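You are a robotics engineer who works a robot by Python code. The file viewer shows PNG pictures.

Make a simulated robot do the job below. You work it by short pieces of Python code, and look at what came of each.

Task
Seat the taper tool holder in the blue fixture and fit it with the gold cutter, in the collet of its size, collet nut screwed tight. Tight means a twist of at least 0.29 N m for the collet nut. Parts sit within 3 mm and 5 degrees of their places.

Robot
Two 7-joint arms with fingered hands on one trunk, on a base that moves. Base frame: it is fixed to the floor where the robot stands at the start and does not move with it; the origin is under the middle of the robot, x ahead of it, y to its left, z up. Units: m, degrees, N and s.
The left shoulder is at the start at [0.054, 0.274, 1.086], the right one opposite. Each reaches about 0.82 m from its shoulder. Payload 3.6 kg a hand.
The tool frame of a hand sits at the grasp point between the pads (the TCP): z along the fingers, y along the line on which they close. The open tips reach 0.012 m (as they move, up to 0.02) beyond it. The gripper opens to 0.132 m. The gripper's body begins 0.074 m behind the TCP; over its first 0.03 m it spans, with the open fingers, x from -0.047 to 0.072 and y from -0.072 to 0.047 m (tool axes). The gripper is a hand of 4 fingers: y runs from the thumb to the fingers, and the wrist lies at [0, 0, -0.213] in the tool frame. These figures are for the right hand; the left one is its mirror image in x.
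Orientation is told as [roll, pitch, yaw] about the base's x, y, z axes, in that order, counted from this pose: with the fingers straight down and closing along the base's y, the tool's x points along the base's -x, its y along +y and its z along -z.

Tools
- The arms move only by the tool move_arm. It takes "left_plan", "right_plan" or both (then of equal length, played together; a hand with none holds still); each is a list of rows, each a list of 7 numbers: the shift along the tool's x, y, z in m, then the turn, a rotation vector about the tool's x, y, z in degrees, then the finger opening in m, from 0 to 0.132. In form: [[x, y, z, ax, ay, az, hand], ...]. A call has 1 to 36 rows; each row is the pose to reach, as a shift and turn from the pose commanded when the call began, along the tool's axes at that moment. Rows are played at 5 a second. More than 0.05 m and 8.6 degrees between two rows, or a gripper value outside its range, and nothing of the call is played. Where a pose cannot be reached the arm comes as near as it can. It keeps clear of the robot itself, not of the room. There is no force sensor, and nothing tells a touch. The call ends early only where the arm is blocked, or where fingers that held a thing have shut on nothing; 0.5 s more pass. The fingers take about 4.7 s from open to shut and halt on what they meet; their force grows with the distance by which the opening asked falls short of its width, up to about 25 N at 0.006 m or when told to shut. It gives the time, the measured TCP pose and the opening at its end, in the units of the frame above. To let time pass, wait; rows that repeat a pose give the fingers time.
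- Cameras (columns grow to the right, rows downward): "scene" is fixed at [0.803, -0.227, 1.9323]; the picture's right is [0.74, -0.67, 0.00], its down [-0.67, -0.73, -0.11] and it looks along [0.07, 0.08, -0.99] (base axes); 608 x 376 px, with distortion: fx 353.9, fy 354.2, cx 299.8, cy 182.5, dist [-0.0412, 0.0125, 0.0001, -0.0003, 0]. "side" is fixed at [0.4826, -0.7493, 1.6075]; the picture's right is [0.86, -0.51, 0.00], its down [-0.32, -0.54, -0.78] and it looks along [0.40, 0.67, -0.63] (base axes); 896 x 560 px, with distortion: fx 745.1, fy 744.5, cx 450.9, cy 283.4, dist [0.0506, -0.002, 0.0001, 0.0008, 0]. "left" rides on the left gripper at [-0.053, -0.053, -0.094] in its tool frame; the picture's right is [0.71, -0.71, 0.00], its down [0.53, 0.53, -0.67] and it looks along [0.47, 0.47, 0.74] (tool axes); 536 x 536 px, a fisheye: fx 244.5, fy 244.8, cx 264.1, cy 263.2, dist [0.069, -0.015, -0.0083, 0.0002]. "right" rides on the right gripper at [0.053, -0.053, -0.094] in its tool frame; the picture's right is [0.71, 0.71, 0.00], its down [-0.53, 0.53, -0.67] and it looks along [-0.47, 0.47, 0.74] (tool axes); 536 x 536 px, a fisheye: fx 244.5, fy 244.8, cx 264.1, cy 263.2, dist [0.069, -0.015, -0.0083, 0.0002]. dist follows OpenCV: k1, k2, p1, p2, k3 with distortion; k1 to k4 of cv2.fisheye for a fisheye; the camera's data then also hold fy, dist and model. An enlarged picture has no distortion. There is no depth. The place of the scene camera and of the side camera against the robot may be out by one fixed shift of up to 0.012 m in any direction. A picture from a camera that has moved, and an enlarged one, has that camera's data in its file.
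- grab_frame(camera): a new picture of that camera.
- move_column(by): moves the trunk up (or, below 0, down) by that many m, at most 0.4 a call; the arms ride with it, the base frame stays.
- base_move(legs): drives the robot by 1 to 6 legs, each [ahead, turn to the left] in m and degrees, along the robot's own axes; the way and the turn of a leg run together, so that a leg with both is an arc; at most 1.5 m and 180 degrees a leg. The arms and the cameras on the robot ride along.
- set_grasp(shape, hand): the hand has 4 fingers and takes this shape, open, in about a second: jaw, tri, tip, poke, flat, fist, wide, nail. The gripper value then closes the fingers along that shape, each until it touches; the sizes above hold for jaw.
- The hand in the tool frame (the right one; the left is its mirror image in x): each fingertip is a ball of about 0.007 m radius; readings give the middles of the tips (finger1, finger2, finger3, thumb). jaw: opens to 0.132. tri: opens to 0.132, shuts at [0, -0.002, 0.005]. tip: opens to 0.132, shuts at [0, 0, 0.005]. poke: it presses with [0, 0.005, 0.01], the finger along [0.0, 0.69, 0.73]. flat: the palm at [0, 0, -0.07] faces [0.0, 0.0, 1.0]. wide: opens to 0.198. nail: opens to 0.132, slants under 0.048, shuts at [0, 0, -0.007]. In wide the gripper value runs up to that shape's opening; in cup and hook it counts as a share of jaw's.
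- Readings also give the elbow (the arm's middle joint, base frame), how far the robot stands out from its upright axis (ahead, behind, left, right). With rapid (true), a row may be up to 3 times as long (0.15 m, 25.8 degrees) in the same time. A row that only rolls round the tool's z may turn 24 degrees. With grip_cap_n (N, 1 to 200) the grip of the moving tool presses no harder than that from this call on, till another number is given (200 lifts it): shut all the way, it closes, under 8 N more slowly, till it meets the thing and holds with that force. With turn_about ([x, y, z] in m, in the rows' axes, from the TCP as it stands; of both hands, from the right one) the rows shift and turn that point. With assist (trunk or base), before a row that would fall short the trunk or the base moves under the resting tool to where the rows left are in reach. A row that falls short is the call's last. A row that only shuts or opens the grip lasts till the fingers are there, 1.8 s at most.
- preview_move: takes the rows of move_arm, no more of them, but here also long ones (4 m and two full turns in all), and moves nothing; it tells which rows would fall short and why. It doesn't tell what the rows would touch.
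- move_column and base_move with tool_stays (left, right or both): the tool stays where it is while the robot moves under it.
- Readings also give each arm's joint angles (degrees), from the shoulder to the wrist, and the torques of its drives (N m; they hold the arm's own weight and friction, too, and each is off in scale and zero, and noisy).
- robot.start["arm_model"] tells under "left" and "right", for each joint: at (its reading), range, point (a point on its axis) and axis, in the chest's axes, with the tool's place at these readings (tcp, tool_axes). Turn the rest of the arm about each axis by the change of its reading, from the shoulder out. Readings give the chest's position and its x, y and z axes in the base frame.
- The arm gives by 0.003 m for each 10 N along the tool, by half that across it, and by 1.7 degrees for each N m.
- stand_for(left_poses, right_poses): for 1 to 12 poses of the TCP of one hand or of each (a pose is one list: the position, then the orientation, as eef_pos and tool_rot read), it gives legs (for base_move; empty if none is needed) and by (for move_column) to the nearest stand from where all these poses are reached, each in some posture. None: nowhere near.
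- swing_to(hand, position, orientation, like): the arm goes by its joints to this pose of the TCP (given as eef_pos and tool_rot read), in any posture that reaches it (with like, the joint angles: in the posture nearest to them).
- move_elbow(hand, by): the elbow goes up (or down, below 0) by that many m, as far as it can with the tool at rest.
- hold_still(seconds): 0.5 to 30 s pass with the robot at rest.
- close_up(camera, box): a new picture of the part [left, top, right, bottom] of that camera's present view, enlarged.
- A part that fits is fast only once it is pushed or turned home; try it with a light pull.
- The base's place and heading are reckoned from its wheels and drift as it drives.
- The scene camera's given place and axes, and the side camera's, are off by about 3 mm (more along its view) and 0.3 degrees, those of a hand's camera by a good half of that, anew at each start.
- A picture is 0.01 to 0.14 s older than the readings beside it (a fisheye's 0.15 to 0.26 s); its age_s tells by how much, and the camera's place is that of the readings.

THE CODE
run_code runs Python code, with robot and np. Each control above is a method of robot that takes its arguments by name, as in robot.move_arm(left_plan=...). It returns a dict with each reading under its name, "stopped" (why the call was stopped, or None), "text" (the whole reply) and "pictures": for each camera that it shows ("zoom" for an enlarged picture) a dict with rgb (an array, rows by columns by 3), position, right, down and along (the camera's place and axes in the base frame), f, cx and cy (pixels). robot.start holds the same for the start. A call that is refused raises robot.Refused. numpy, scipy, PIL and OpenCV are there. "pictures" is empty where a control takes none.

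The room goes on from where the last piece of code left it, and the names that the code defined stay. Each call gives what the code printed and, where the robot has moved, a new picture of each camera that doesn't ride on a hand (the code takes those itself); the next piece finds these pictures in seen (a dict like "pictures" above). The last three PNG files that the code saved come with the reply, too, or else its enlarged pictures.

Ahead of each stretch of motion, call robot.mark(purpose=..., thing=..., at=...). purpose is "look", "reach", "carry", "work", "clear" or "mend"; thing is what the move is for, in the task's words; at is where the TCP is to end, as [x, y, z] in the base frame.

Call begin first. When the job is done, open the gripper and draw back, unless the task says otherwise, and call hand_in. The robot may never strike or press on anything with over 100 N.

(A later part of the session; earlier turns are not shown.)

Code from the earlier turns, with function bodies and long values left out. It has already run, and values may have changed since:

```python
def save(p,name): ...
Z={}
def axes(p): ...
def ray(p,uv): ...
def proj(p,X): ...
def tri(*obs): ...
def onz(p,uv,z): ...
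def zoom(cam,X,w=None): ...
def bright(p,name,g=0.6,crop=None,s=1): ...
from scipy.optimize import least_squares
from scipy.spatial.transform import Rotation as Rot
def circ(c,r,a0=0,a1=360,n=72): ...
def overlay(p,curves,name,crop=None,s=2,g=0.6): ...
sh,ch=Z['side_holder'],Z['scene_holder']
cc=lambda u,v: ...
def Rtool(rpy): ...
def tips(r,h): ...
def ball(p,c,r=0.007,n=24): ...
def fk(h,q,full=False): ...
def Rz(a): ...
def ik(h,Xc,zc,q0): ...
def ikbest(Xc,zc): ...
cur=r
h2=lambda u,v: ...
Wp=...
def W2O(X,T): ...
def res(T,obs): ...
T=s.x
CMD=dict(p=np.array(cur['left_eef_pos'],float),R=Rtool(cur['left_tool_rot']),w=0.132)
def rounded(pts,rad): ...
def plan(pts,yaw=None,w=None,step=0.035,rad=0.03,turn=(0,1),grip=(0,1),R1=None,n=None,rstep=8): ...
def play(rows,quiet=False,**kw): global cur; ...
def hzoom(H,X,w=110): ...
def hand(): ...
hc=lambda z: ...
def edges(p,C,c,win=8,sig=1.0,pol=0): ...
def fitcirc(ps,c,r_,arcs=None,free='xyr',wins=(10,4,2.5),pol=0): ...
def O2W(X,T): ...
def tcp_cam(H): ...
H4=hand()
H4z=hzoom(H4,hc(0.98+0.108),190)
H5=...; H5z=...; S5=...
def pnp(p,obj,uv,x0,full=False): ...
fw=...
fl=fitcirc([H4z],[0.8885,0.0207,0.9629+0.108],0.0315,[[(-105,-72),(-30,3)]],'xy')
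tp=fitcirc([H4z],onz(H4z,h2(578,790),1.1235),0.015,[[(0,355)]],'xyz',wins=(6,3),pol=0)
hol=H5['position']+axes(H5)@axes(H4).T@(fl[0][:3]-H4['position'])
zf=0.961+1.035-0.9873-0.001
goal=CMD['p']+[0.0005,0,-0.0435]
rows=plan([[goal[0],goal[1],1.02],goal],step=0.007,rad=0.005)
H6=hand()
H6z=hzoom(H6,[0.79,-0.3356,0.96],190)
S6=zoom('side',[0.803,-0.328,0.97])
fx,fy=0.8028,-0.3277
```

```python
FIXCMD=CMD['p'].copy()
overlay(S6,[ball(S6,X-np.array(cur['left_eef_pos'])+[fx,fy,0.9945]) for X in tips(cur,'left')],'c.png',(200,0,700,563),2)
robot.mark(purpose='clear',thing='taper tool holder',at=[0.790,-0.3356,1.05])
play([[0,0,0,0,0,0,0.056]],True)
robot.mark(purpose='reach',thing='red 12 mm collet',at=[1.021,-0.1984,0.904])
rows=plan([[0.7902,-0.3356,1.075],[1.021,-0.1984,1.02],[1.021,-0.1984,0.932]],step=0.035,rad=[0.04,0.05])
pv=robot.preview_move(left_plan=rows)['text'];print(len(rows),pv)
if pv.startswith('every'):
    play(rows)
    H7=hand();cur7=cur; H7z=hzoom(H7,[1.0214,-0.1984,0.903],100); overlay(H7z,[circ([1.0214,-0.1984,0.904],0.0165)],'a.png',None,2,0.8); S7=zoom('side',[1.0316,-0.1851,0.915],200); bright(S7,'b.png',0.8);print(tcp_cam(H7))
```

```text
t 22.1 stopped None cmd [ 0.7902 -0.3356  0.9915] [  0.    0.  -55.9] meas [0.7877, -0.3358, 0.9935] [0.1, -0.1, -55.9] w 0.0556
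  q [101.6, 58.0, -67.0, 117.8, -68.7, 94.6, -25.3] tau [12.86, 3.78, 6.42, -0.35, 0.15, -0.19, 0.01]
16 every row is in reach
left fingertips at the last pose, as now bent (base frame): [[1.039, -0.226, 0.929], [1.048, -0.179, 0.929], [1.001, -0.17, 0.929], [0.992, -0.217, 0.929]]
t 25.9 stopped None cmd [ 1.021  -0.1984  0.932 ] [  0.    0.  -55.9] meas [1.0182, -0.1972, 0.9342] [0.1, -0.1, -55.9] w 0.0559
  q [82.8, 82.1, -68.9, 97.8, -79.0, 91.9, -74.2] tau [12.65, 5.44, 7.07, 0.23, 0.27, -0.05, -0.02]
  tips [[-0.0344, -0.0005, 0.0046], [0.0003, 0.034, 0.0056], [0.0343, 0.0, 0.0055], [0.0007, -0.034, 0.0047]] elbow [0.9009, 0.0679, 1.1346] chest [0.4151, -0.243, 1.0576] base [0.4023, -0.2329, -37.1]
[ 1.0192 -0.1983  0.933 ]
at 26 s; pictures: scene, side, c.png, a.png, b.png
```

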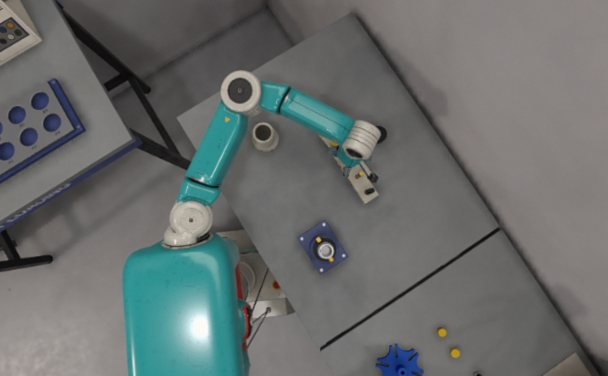

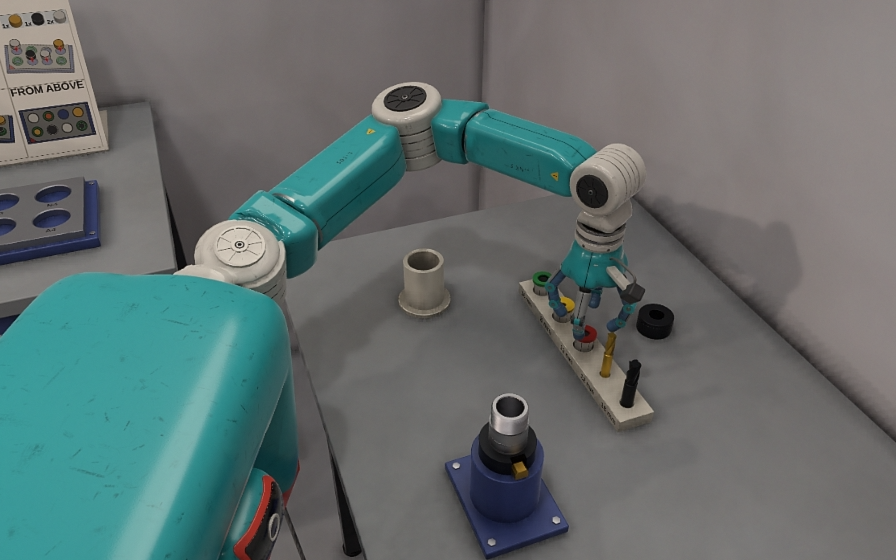

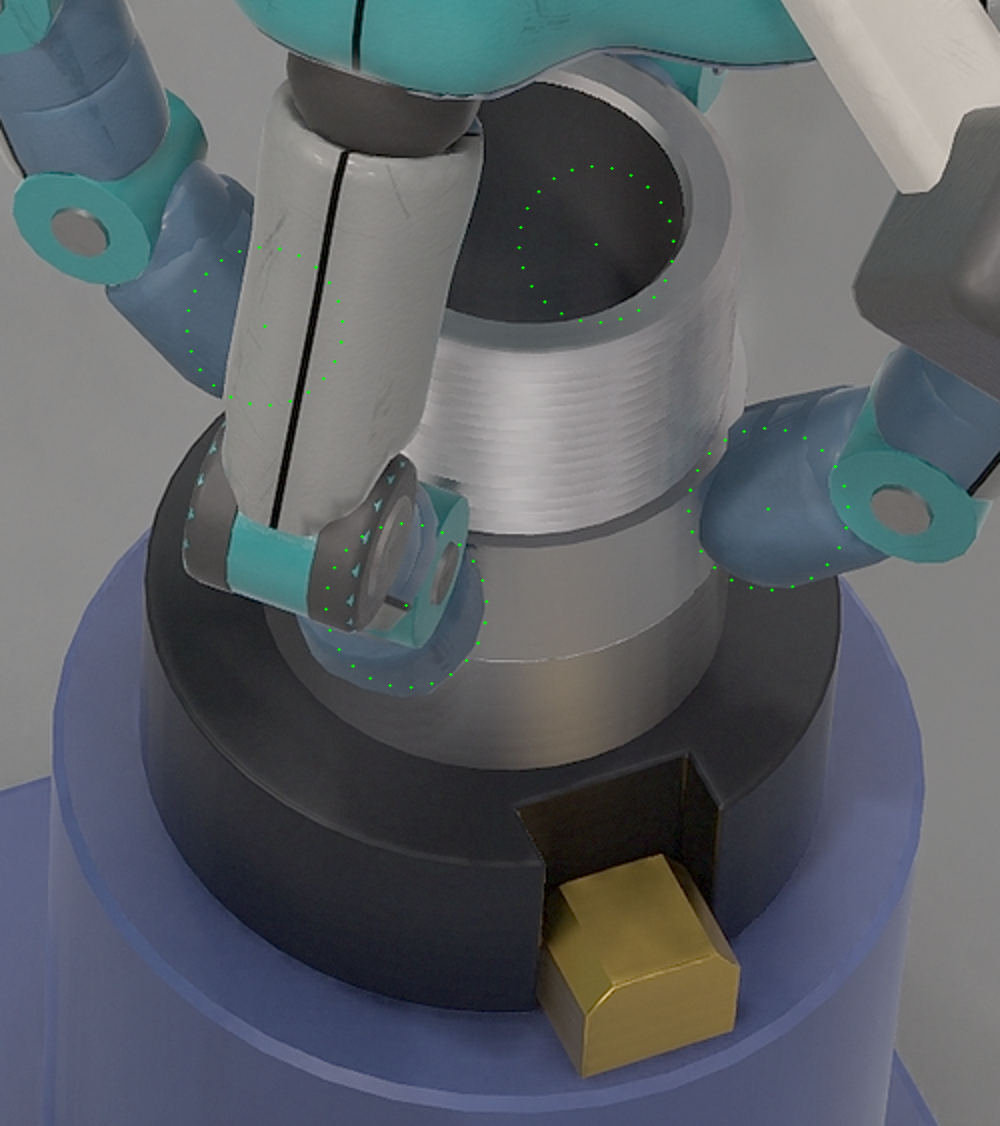

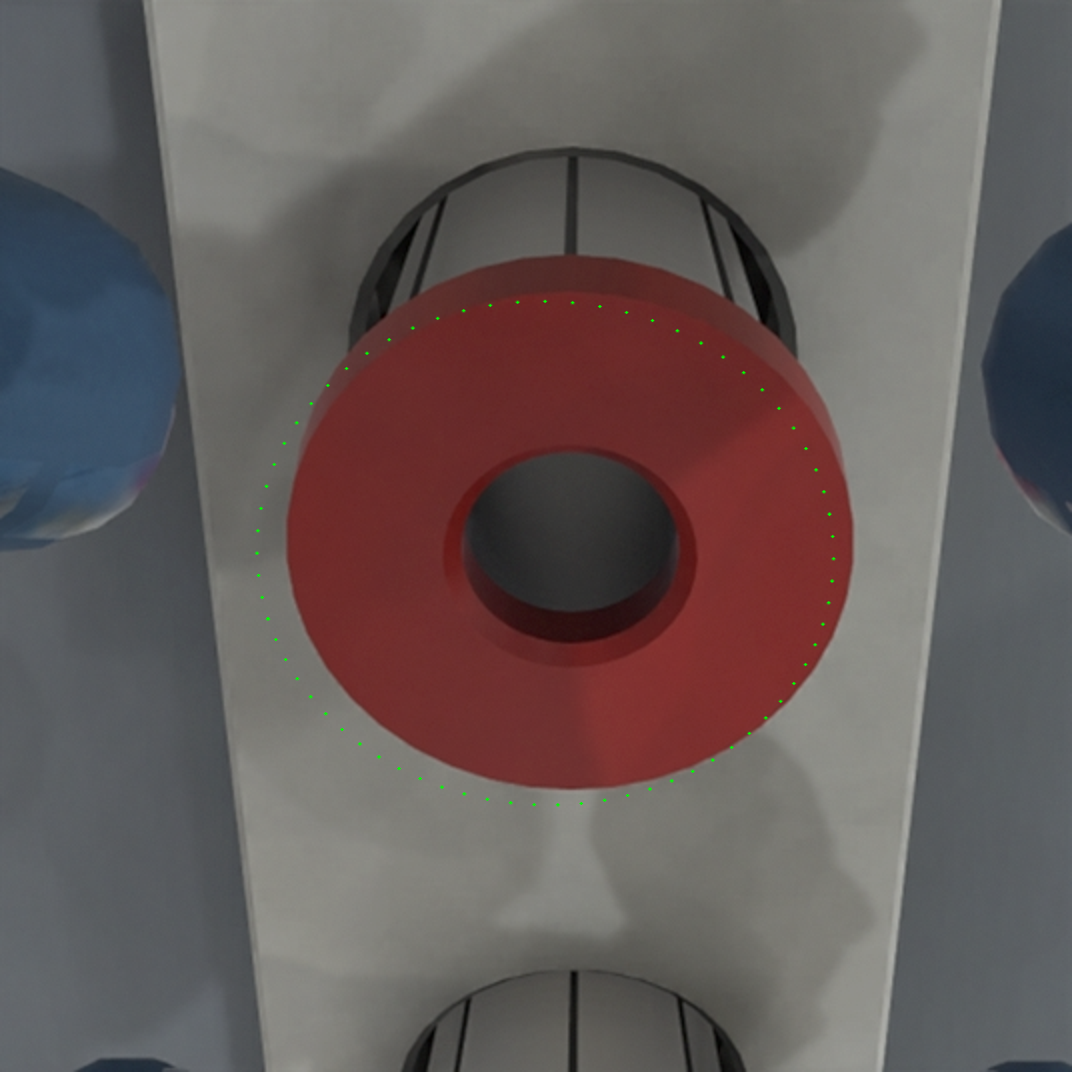

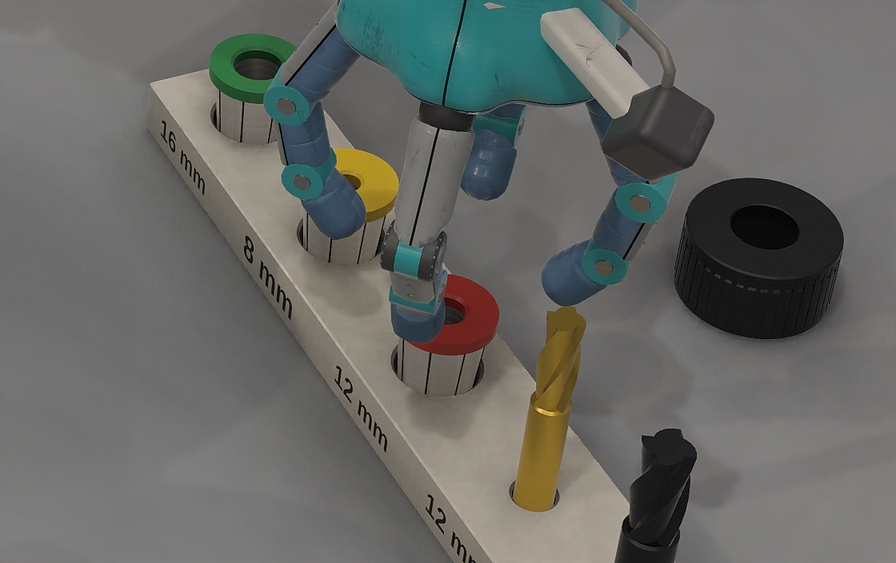

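```python
rw=fitcirc([Z['side_red'],Z['scene_red']],[1.0316,-0.1851,0.9031],0.0163,[[(-40,130),(150,300)],[(-70,90)]],'xyzr',wins=(3,2));print('red W',rw)
for rr in [0.0165,0.01625,0.016]:
    print(rr,fitcirc([H7z],[1.0198,-0.199,0.904],rr,[[(-15,175),(-150,-50)]],'xyz',wins=(6,3)))
print('tcp',tcp_cam(H7),cur['left_eef_pos'])
Sa=zoom('side',[fx,fy,0.985]);Sb=zoom('scene',[fx,fy,0.985])
print('mouth',fitcirc([Sa,Sb],[fx,fy,1.0187],0.015,None,'xyzr',wins=(6,3,2),pol=1))
print('flange bottom',fitcirc([Sa],[fx,fy,0.9455],0.0316,[[(-180,-120)]],'z',wins=(12,5,3)))
bright(Sa,'a.png',0.6);bright(Sb,'b.png',0.6,(180,70,430,320),4)
overlay(S7,[ball(S7,X-np.array(cur['left_eef_pos'])+tcp_cam(H7)-[1.0198,-0.199,0.904]+rw[0][:3]) for X in tips(cur,'left')],'c.png',(250,100,650,420),2.5)
```

```text
red W (array([ 1.0318, -0.1851,  0.9031,  0.0162]), 0.063)
0.0165 (array([ 1.0202, -0.1975,  0.9014,  0.0165]), 0.005)
0.01625 (array([ 1.0199, -0.1986,  0.9033,  0.0163]), 0.005)
0.016 (array([ 1.0197, -0.1997,  0.9052,  0.016 ]), 0.005)
tcp [ 1.0192 -0.1983  0.933 ] [1.0182, -0.1972, 0.9342]
mouth (array([ 0.8026, -0.3271,  1.0182,  0.015 ]), 0.014)
flange bottom (array([ 0.8028, -0.3277,  0.9456,  0.0316]), 0.048)
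at 26 s; pictures: a.png, b.png, c.png
```

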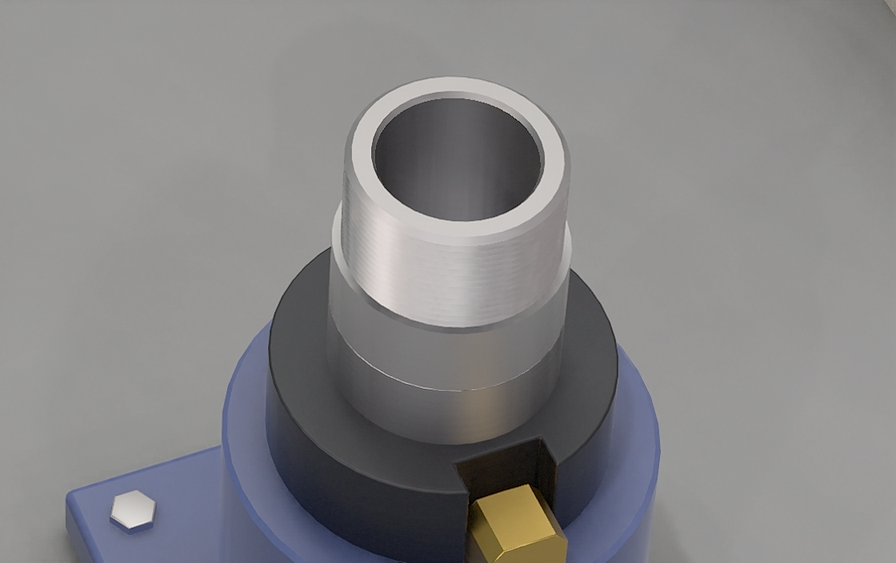

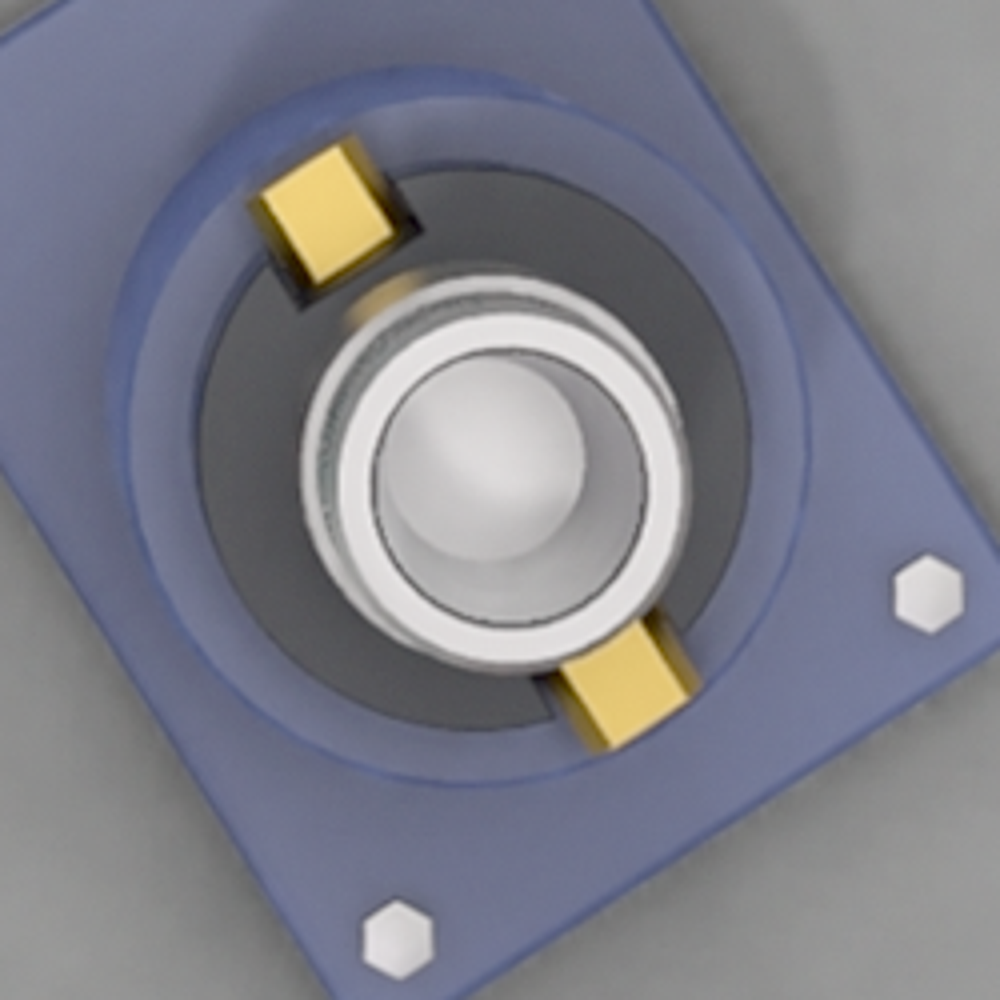

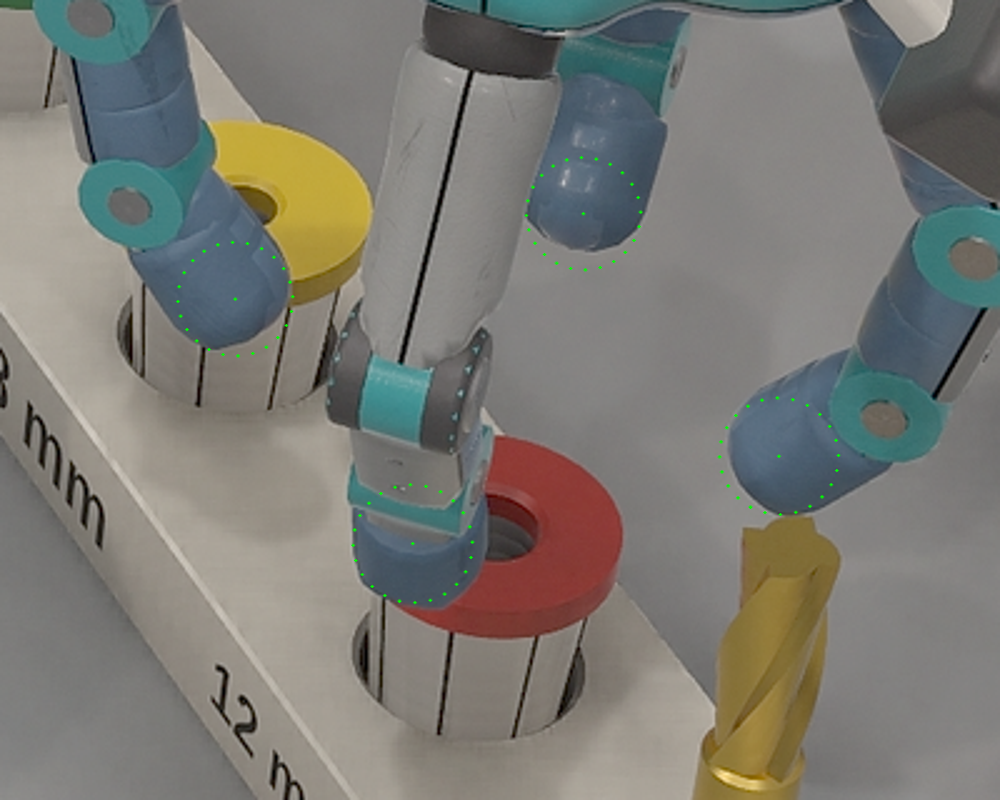

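```python
goal=CMD['p']+[0.0007,-0.0004,-0.0265]
rows=plan([goal],w=0.044,step=0.01)
rows+=[rows[-1][:6]+[0.02]]*2
play(rows,grip_cap_n=12)
H8=hand(); H8z=hzoom(H8,[1.0199,-0.1987,0.903],150); bright(H8z,'a.png',0.8,None,2); S8=zoom('side',[1.0316,-0.1851,0.905]); bright(S8,'b.png',0.8);print(tcp_cam(H8))
```

```text
t 28.4 stopped None cmd [ 1.0217 -0.1988  0.9055] [  0.    0.  -55.9] meas [1.0204, -0.1983, 0.9079] [0.1, 0.0, -55.8] w 0.0313
  q [79.9, 81.6, -69.7, 98.3, -80.8, 88.7, -74.2] tau [12.8, 5.79, 7.43, 0.3, 0.21, -0.06, -0.02]
  tips [[-0.0186, 0.0002, 0.0036], [-0.0001, 0.019, 0.0044], [0.0197, -0.0003, 0.0036], [-0.0003, -0.0212, 0.0044]] elbow [0.8997, 0.0648, 1.121] chest [0.4152, -0.243, 1.0576] base [0.4023, -0.2329, -37.1]
[ 1.0203 -0.197   0.9074]
at 28 s; pictures: scene, side, a.png, b.png
```

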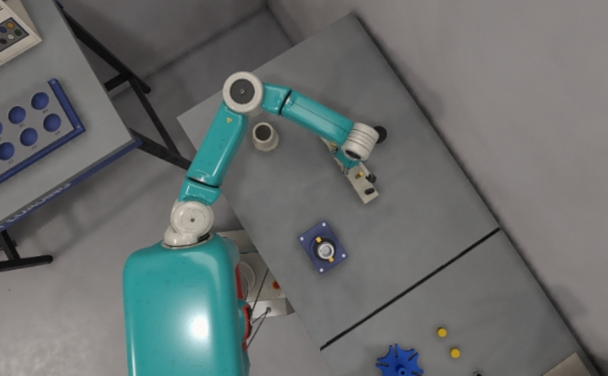

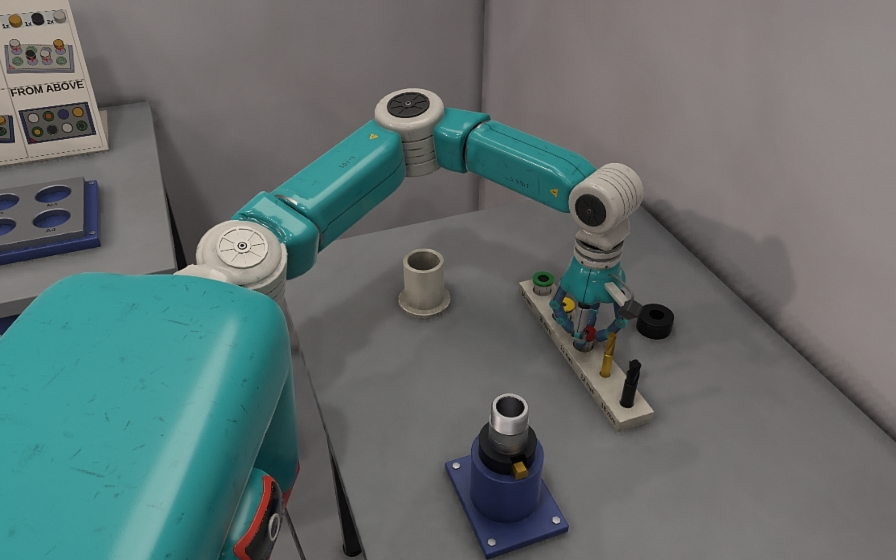

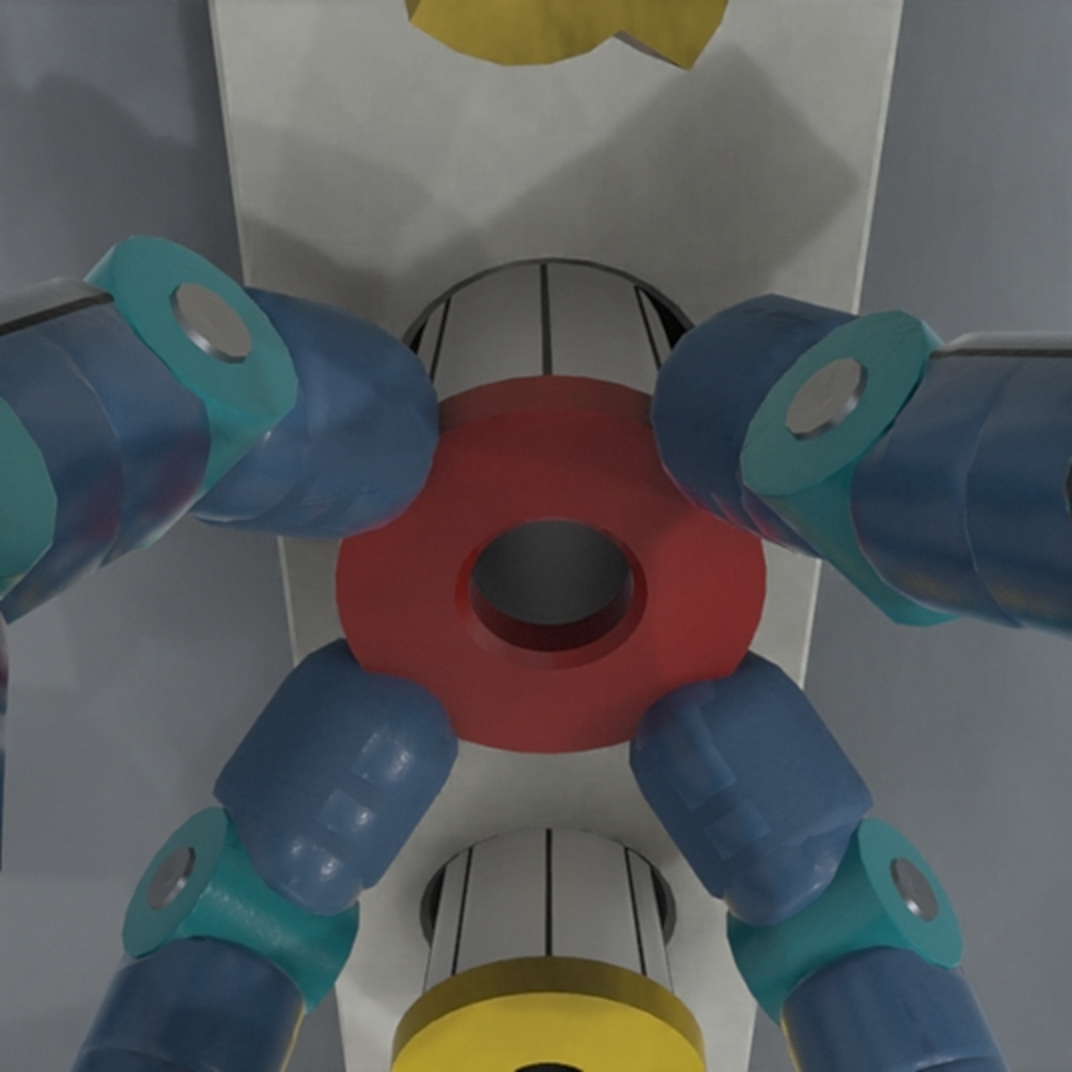

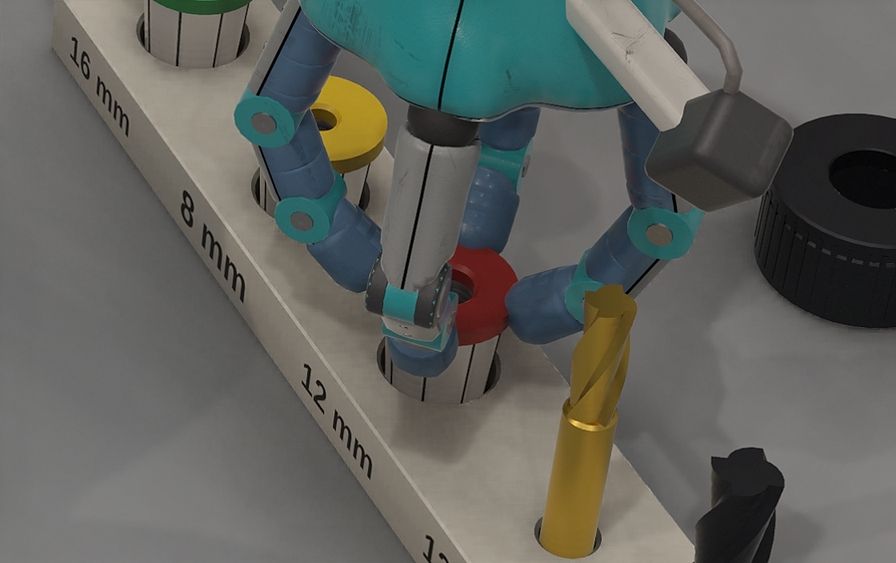

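```python
robot.mark(purpose='carry',thing='red 12 mm collet',at=[0.790,-0.3356,1.028])
p=CMD['p']
rows=plan([[p[0],p[1],1.05],[0.7905,-0.3353,1.11],[0.7905,-0.3353,1.072]],step=0.026,rad=[0.07,0.035])
pv=robot.preview_move(left_plan=rows)['text'];print(len(rows),pv)
if pv.startswith('every'):
    play(rows)
    H9=hand(); H9z=hzoom(H9,[0.7905,-0.3365,1.04],150); bright(H9z,'a.png',0.8,None,2); S9=zoom('side',[fx,fy,1.04]); bright(S9,'b.png',0.8);print(tcp_cam(H9))
```

```text
22 every row is in reach
left fingertips at the last pose, as now bent (base frame): [[0.8, -0.351, 1.07], [0.805, -0.324, 1.07], [0.778, -0.318, 1.07], [0.772, -0.347, 1.07]]
t 33.3 stopped None cmd [ 0.7905 -0.3353  1.072 ] [  0.    0.  -55.9] meas [0.7902, -0.3342, 1.0749] [0.1, 0.0, -55.8] w 0.0315
  q [112.6, 59.3, -67.3, 109.3, -59.1, 100.2, -29.7] tau [13.52, 2.5, 6.53, -1.56, 0.29, -0.02, -0.07]
  tips [[-0.0186, 0.0002, 0.0036], [-0.0001, 0.019, 0.0044], [0.0197, -0.0003, 0.0036], [-0.0003, -0.0212, 0.0044]] elbow [0.8895, -0.0684, 1.2233] chest [0.4156, -0.2432, 1.0578] base [0.4023, -0.2329, -37.1]
[ 0.7905 -0.3348  1.0745]
at 33 s; pictures: scene, side, a.png, b.png
```

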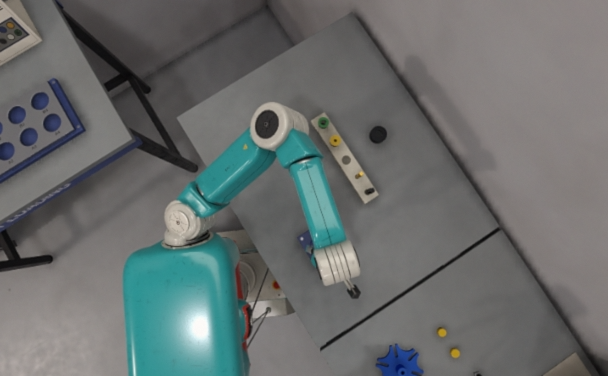

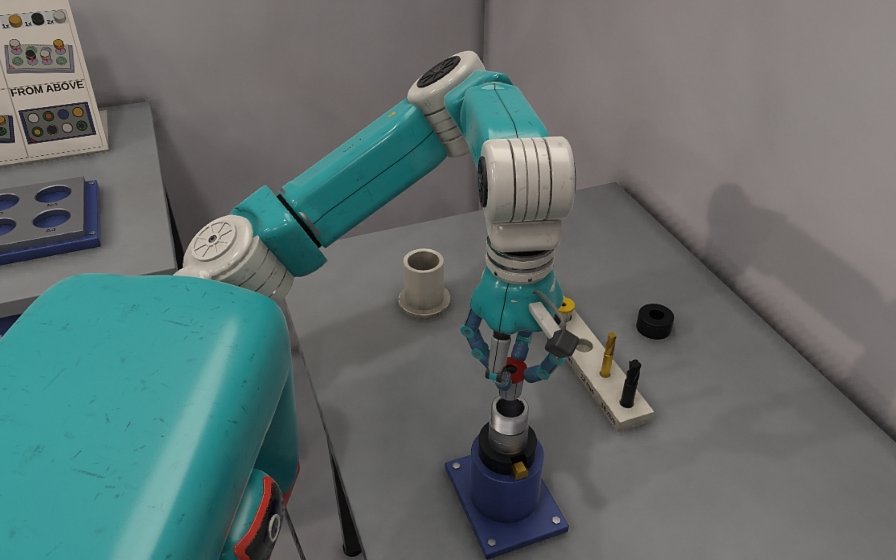

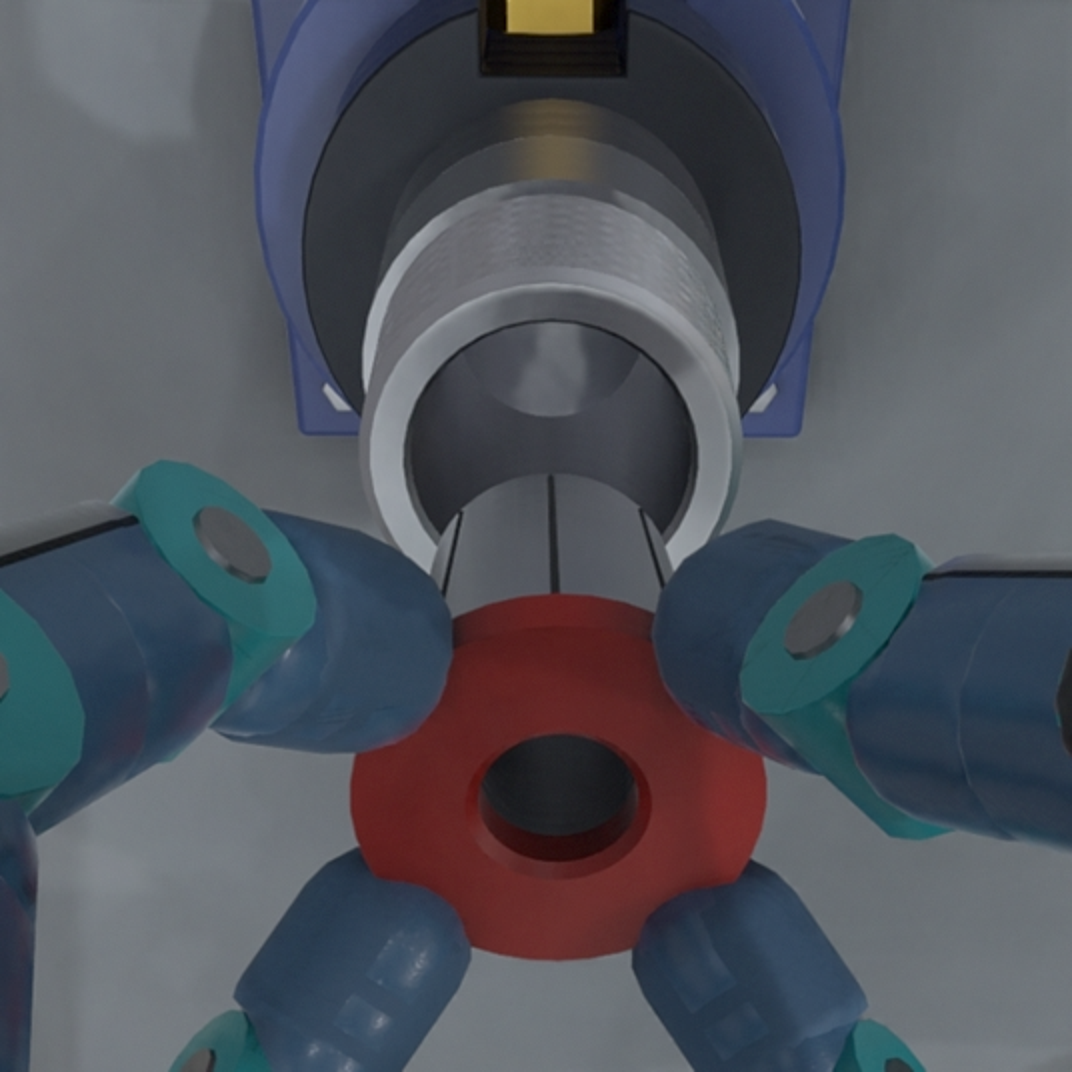

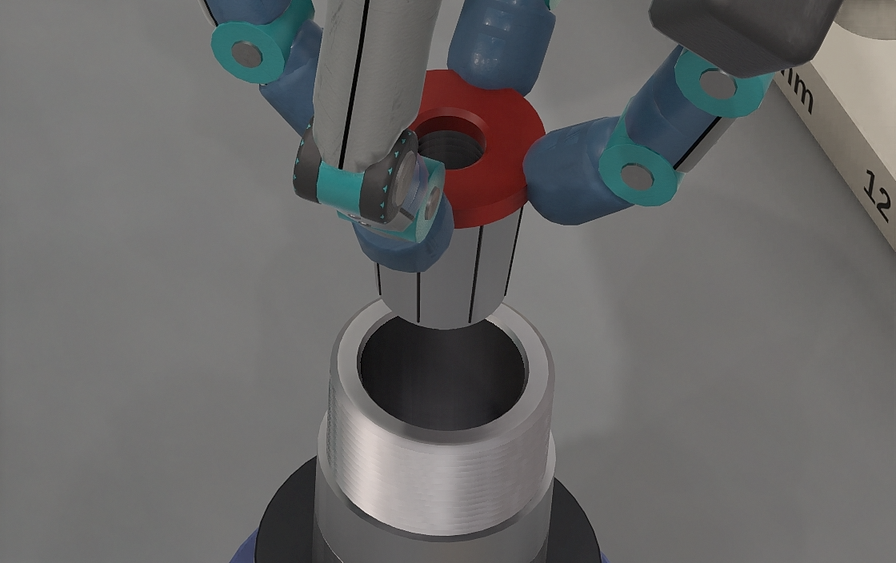

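```python
m=fitcirc([H9z],onz(H9z,h2(551,456),1.019),0.015,[[(-220,20)]],'xyz',wins=(8,4,2),pol=1);print('mouth',m)
c=fitcirc([H9z],onz(H9z,h2(559,803),1.071),0.01625,[[(-20,10),(65,95),(155,180),(-120,-80)]],'xyz',wins=(6,3,2));print('cap',c)
MW=np.array([0.8026,-0.3271,1.0182])
def sidecam(S,mouthO):
    q=dict(S);R=Rz(T[3])
    q['position']=R@(S['position']-MW)+mouthO
    for k in ['right','down','along']: q[k]=R@S[k]
    return q
S9o=sidecam(S9,m[0][:3])
print('cap both',fitcirc([H9z,S9o],c[0][:3],0.01625,[[(-20,10),(65,95),(155,180),(-120,-80)],[(-20,10),(60,85)]],'xyz',wins=(6,3,2)))
c0=onz(S9o,(443,281),1.04);print(c0)
bt=fitcirc([H9z,S9o],[c[0][0],c[0][1],1.040],0.0105,[[(-140,-60)],[(-190,-70)]],'xyzr',wins=(12,6,3));print('bottom',bt)
overlay(S9o,[circ(bt[0][:3],bt[0][3]),circ(c[0][:3],0.01625)],'a.png',(250,0,650,500),2)
```

```text
mouth (array([ 0.7898, -0.3376,  1.019 ,  0.015 ]), 0.047)
cap (array([ 0.7898, -0.3345,  1.0721,  0.0163]), 0.051)
cap both (array([ 0.7898, -0.3345,  1.0721,  0.0163]), 0.051)
[ 0.7897 -0.3373  1.04  ]
bottom (array([ 0.7903, -0.3352,  1.0373,  0.0105]), 0.091)
at 33 s; pictures: a.png
```

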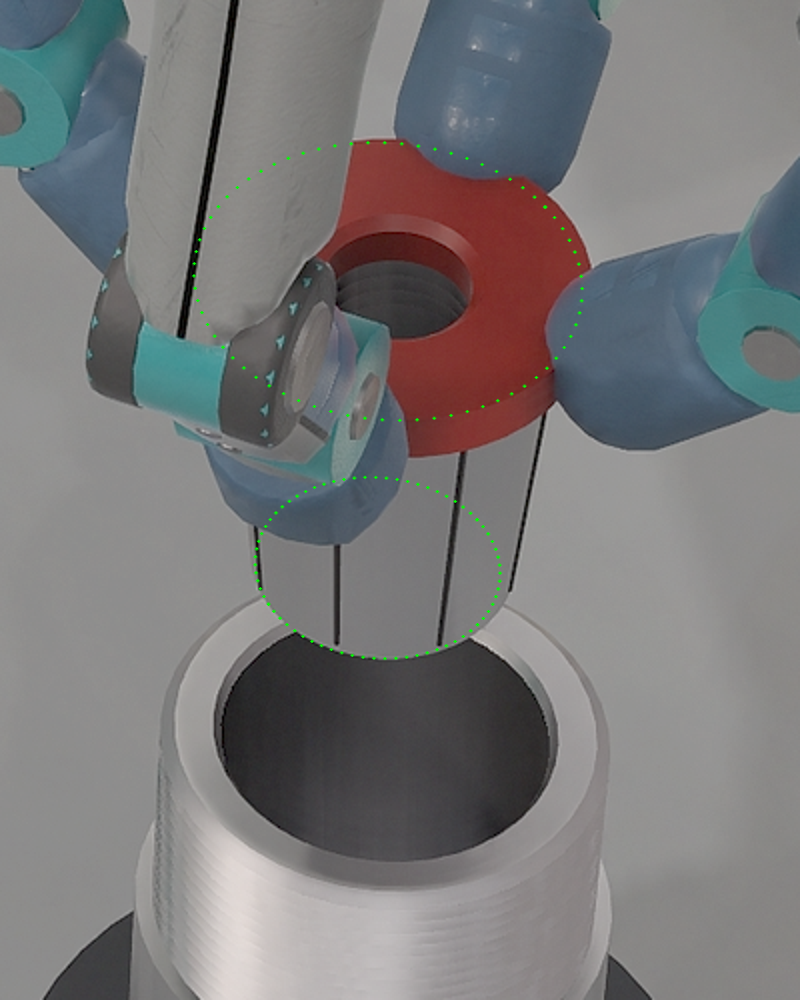

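```python
goal=CMD['p']+[-0.0003,-0.0024,-0.046]
rows=plan([[goal[0],goal[1],1.058],goal],step=0.008,rad=0.006)
play(rows)
H10=hand(); H10z=hzoom(H10,[0.7898,-0.3376,1.02],150); bright(H10z,'a.png',0.8,None,2); S10=zoom('side',[fx,fy,1.02]); bright(S10,'b.png',0.8);print(tcp_cam(H10))
print(fitcirc([S10],[MW[0],MW[1],1.0255],0.01625,[[(-20,10),(60,85)]],'z',wins=(10,5,2)))
```

```text
t 35.1 stopped None cmd [ 0.7902 -0.3377  1.026 ] [  0.    0.  -55.9] meas [0.7896, -0.3386, 1.0291] [0.1, 0.0, -55.8] w 0.0315
  q [107.9, 58.9, -69.0, 114.1, -63.7, 95.6, -27.8] tau [13.17, 2.27, 6.25, -0.91, 0.47, -0.22, 0.0]
  tips [[-0.0186, 0.0002, 0.0036], [-0.0001, 0.019, 0.0044], [0.0197, -0.0003, 0.0036], [-0.0003, -0.0212, 0.0044]] elbow [0.9, -0.0744, 1.2024] chest [0.4156, -0.2432, 1.0578] base [0.4023, -0.2329, -37.1]
[ 0.7902 -0.3375  1.0292]
(array([ 0.8026, -0.3271,  1.0268,  0.0163]), 0.097)
at 35 s; pictures: scene, side, a.png, b.png
```

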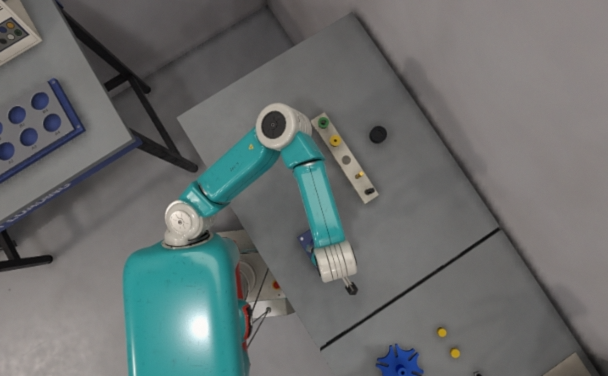

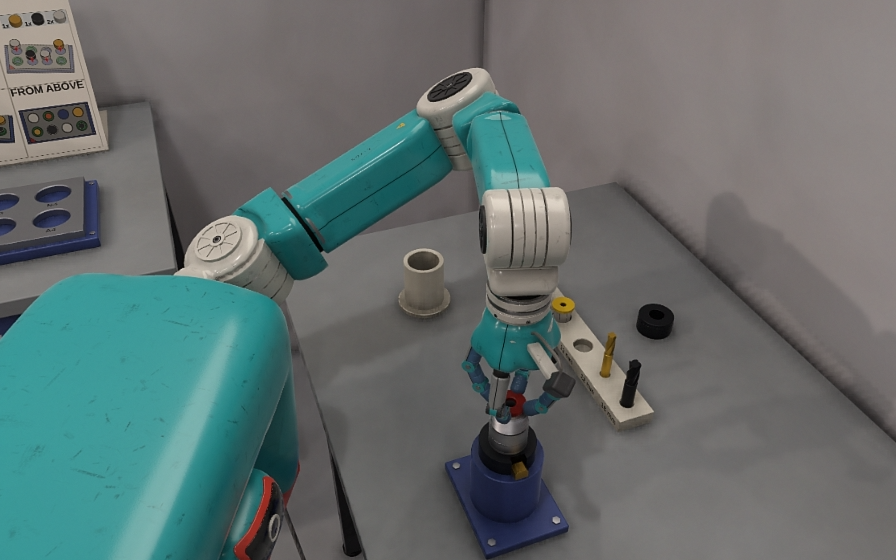

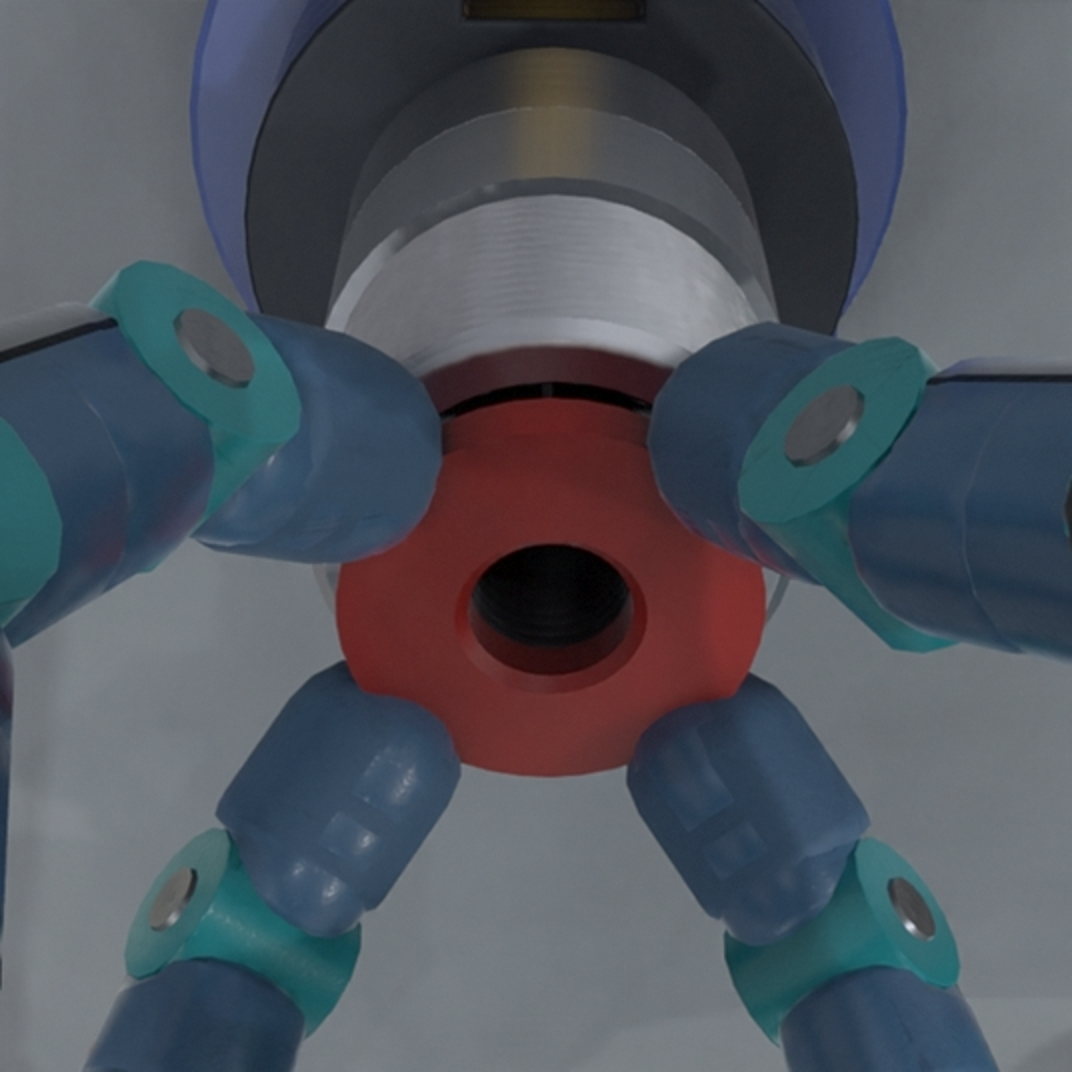

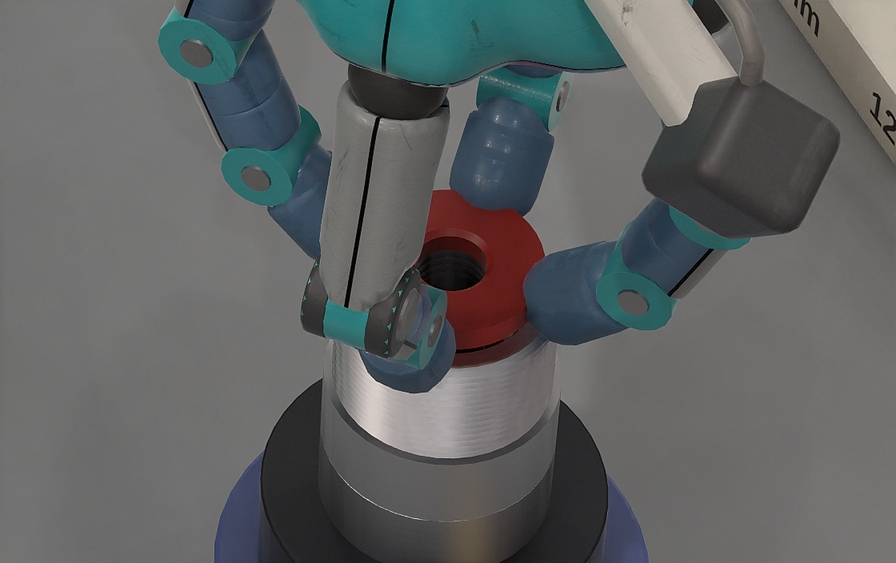

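```python
COLCMD=CMD['p'].copy()
for dz in [0.032,0.035,0.038,0.041,0.044]:
    print(dz,'r from hand cam',np.linalg.norm(onz(H9z,h2(552,415),1.019-dz)[:2]-m[0][:2]).round(4),'scene',np.linalg.norm(onz(ch,cc(341,236),1.0137-dz)[:2]-[0.8963,0.0316]).round(4), 25.3/Sb['f']*0.94)
robot.mark(purpose='clear',thing='red 12 mm collet',at=[0.790,-0.3377,1.06])
play([[0,0,0,0,0,0,0.044]],True)
robot.mark(purpose='reach',thing='gold cutter',at=[1.010,-0.2582,0.925])
rows=plan([[0.7902,-0.3377,1.07],[1.010,-0.2582,1.03],[1.010,-0.2582,0.950]],w=0.036,step=0.035,rad=[0.025,0.045],grip=(0.3,1))
pv=robot.preview_move(left_plan=rows)['text'];print(len(rows),pv)
if pv.startswith('every'):
    play(rows)
    H11=hand(); H11z=hzoom(H11,[1.0085,-0.2577,0.92],130); bright(H11z,'a.png',0.8,None,2); S11=zoom('side',[1.0215,-0.2443,0.925],200); bright(S11,'b.png',0.8);print(tcp_cam(H11))
    Sa=zoom('side',[fx,fy,1.01]);Sb=zoom('scene',[fx,fy,1.01]);bright(Sa,'c.png',0.8)
    print(fitcirc([Sa,Sb],[MW[0],MW[1],1.025],0.01625,[[(-20,130)],[(0,355)]],'xyz',wins=(12,5,2)))
```

```text
0.032 r from hand cam 0.0087 scene 0.0101 0.011291425315734498
0.035 r from hand cam 0.01 scene 0.0109 0.011291425315734498
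0.038 r from hand cam 0.0114 scene 0.0117 0.011291425315734498
0.041 r from hand cam 0.0127 scene 0.0125 0.011291425315734498
0.044 r from hand cam 0.014 scene 0.0134 0.011291425315734498
t 36.4 stopped None cmd [ 0.7902 -0.3377  1.026 ] [  0.    0.  -55.9] meas [0.7888, -0.3368, 1.027] [0.1, 0.0, -55.8] w 0.0424
  q [107.9, 58.9, -69.0, 114.2, -63.8, 95.5, -27.8] tau [13.01, 3.06, 6.3, -0.97, 0.23, -0.12, -0.03]
13 every row is in reach
left fingertips at the last pose, as now bent (base frame): [[1.025, -0.281, 0.947], [1.032, -0.242, 0.947], [0.993, -0.234, 0.947], [0.986, -0.273, 0.947]]
t 39.3 stopped None cmd [ 1.01   -0.2582  0.95  ] [  0.    0.  -55.9] meas [1.0073, -0.259, 0.9532] [0.1, 0.0, -55.9] w 0.0362
  q [90.6, 73.4, -73.3, 93.0, -77.7, 93.4, -69.2] tau [13.83, 4.17, 6.93, 0.39, 0.22, -0.16, 0.01]
  tips [[-0.0251, -0.0007, 0.0046], [0.0004, 0.0253, 0.0045], [0.0247, -0.0002, 0.0048], [0.0004, -0.0241, 0.0043]] elbow [0.9133, 0.0148, 1.1476] chest [0.4133, -0.2433, 1.0584] base [0.4023, -0.2329, -37.1]
[ 1.0079 -0.2575  0.953 ]
(array([ 0.8022, -0.3265,  1.0227,  0.0163]), 0.123)
at 39 s; pictures: scene, side, a.png, b.png, c.png
```

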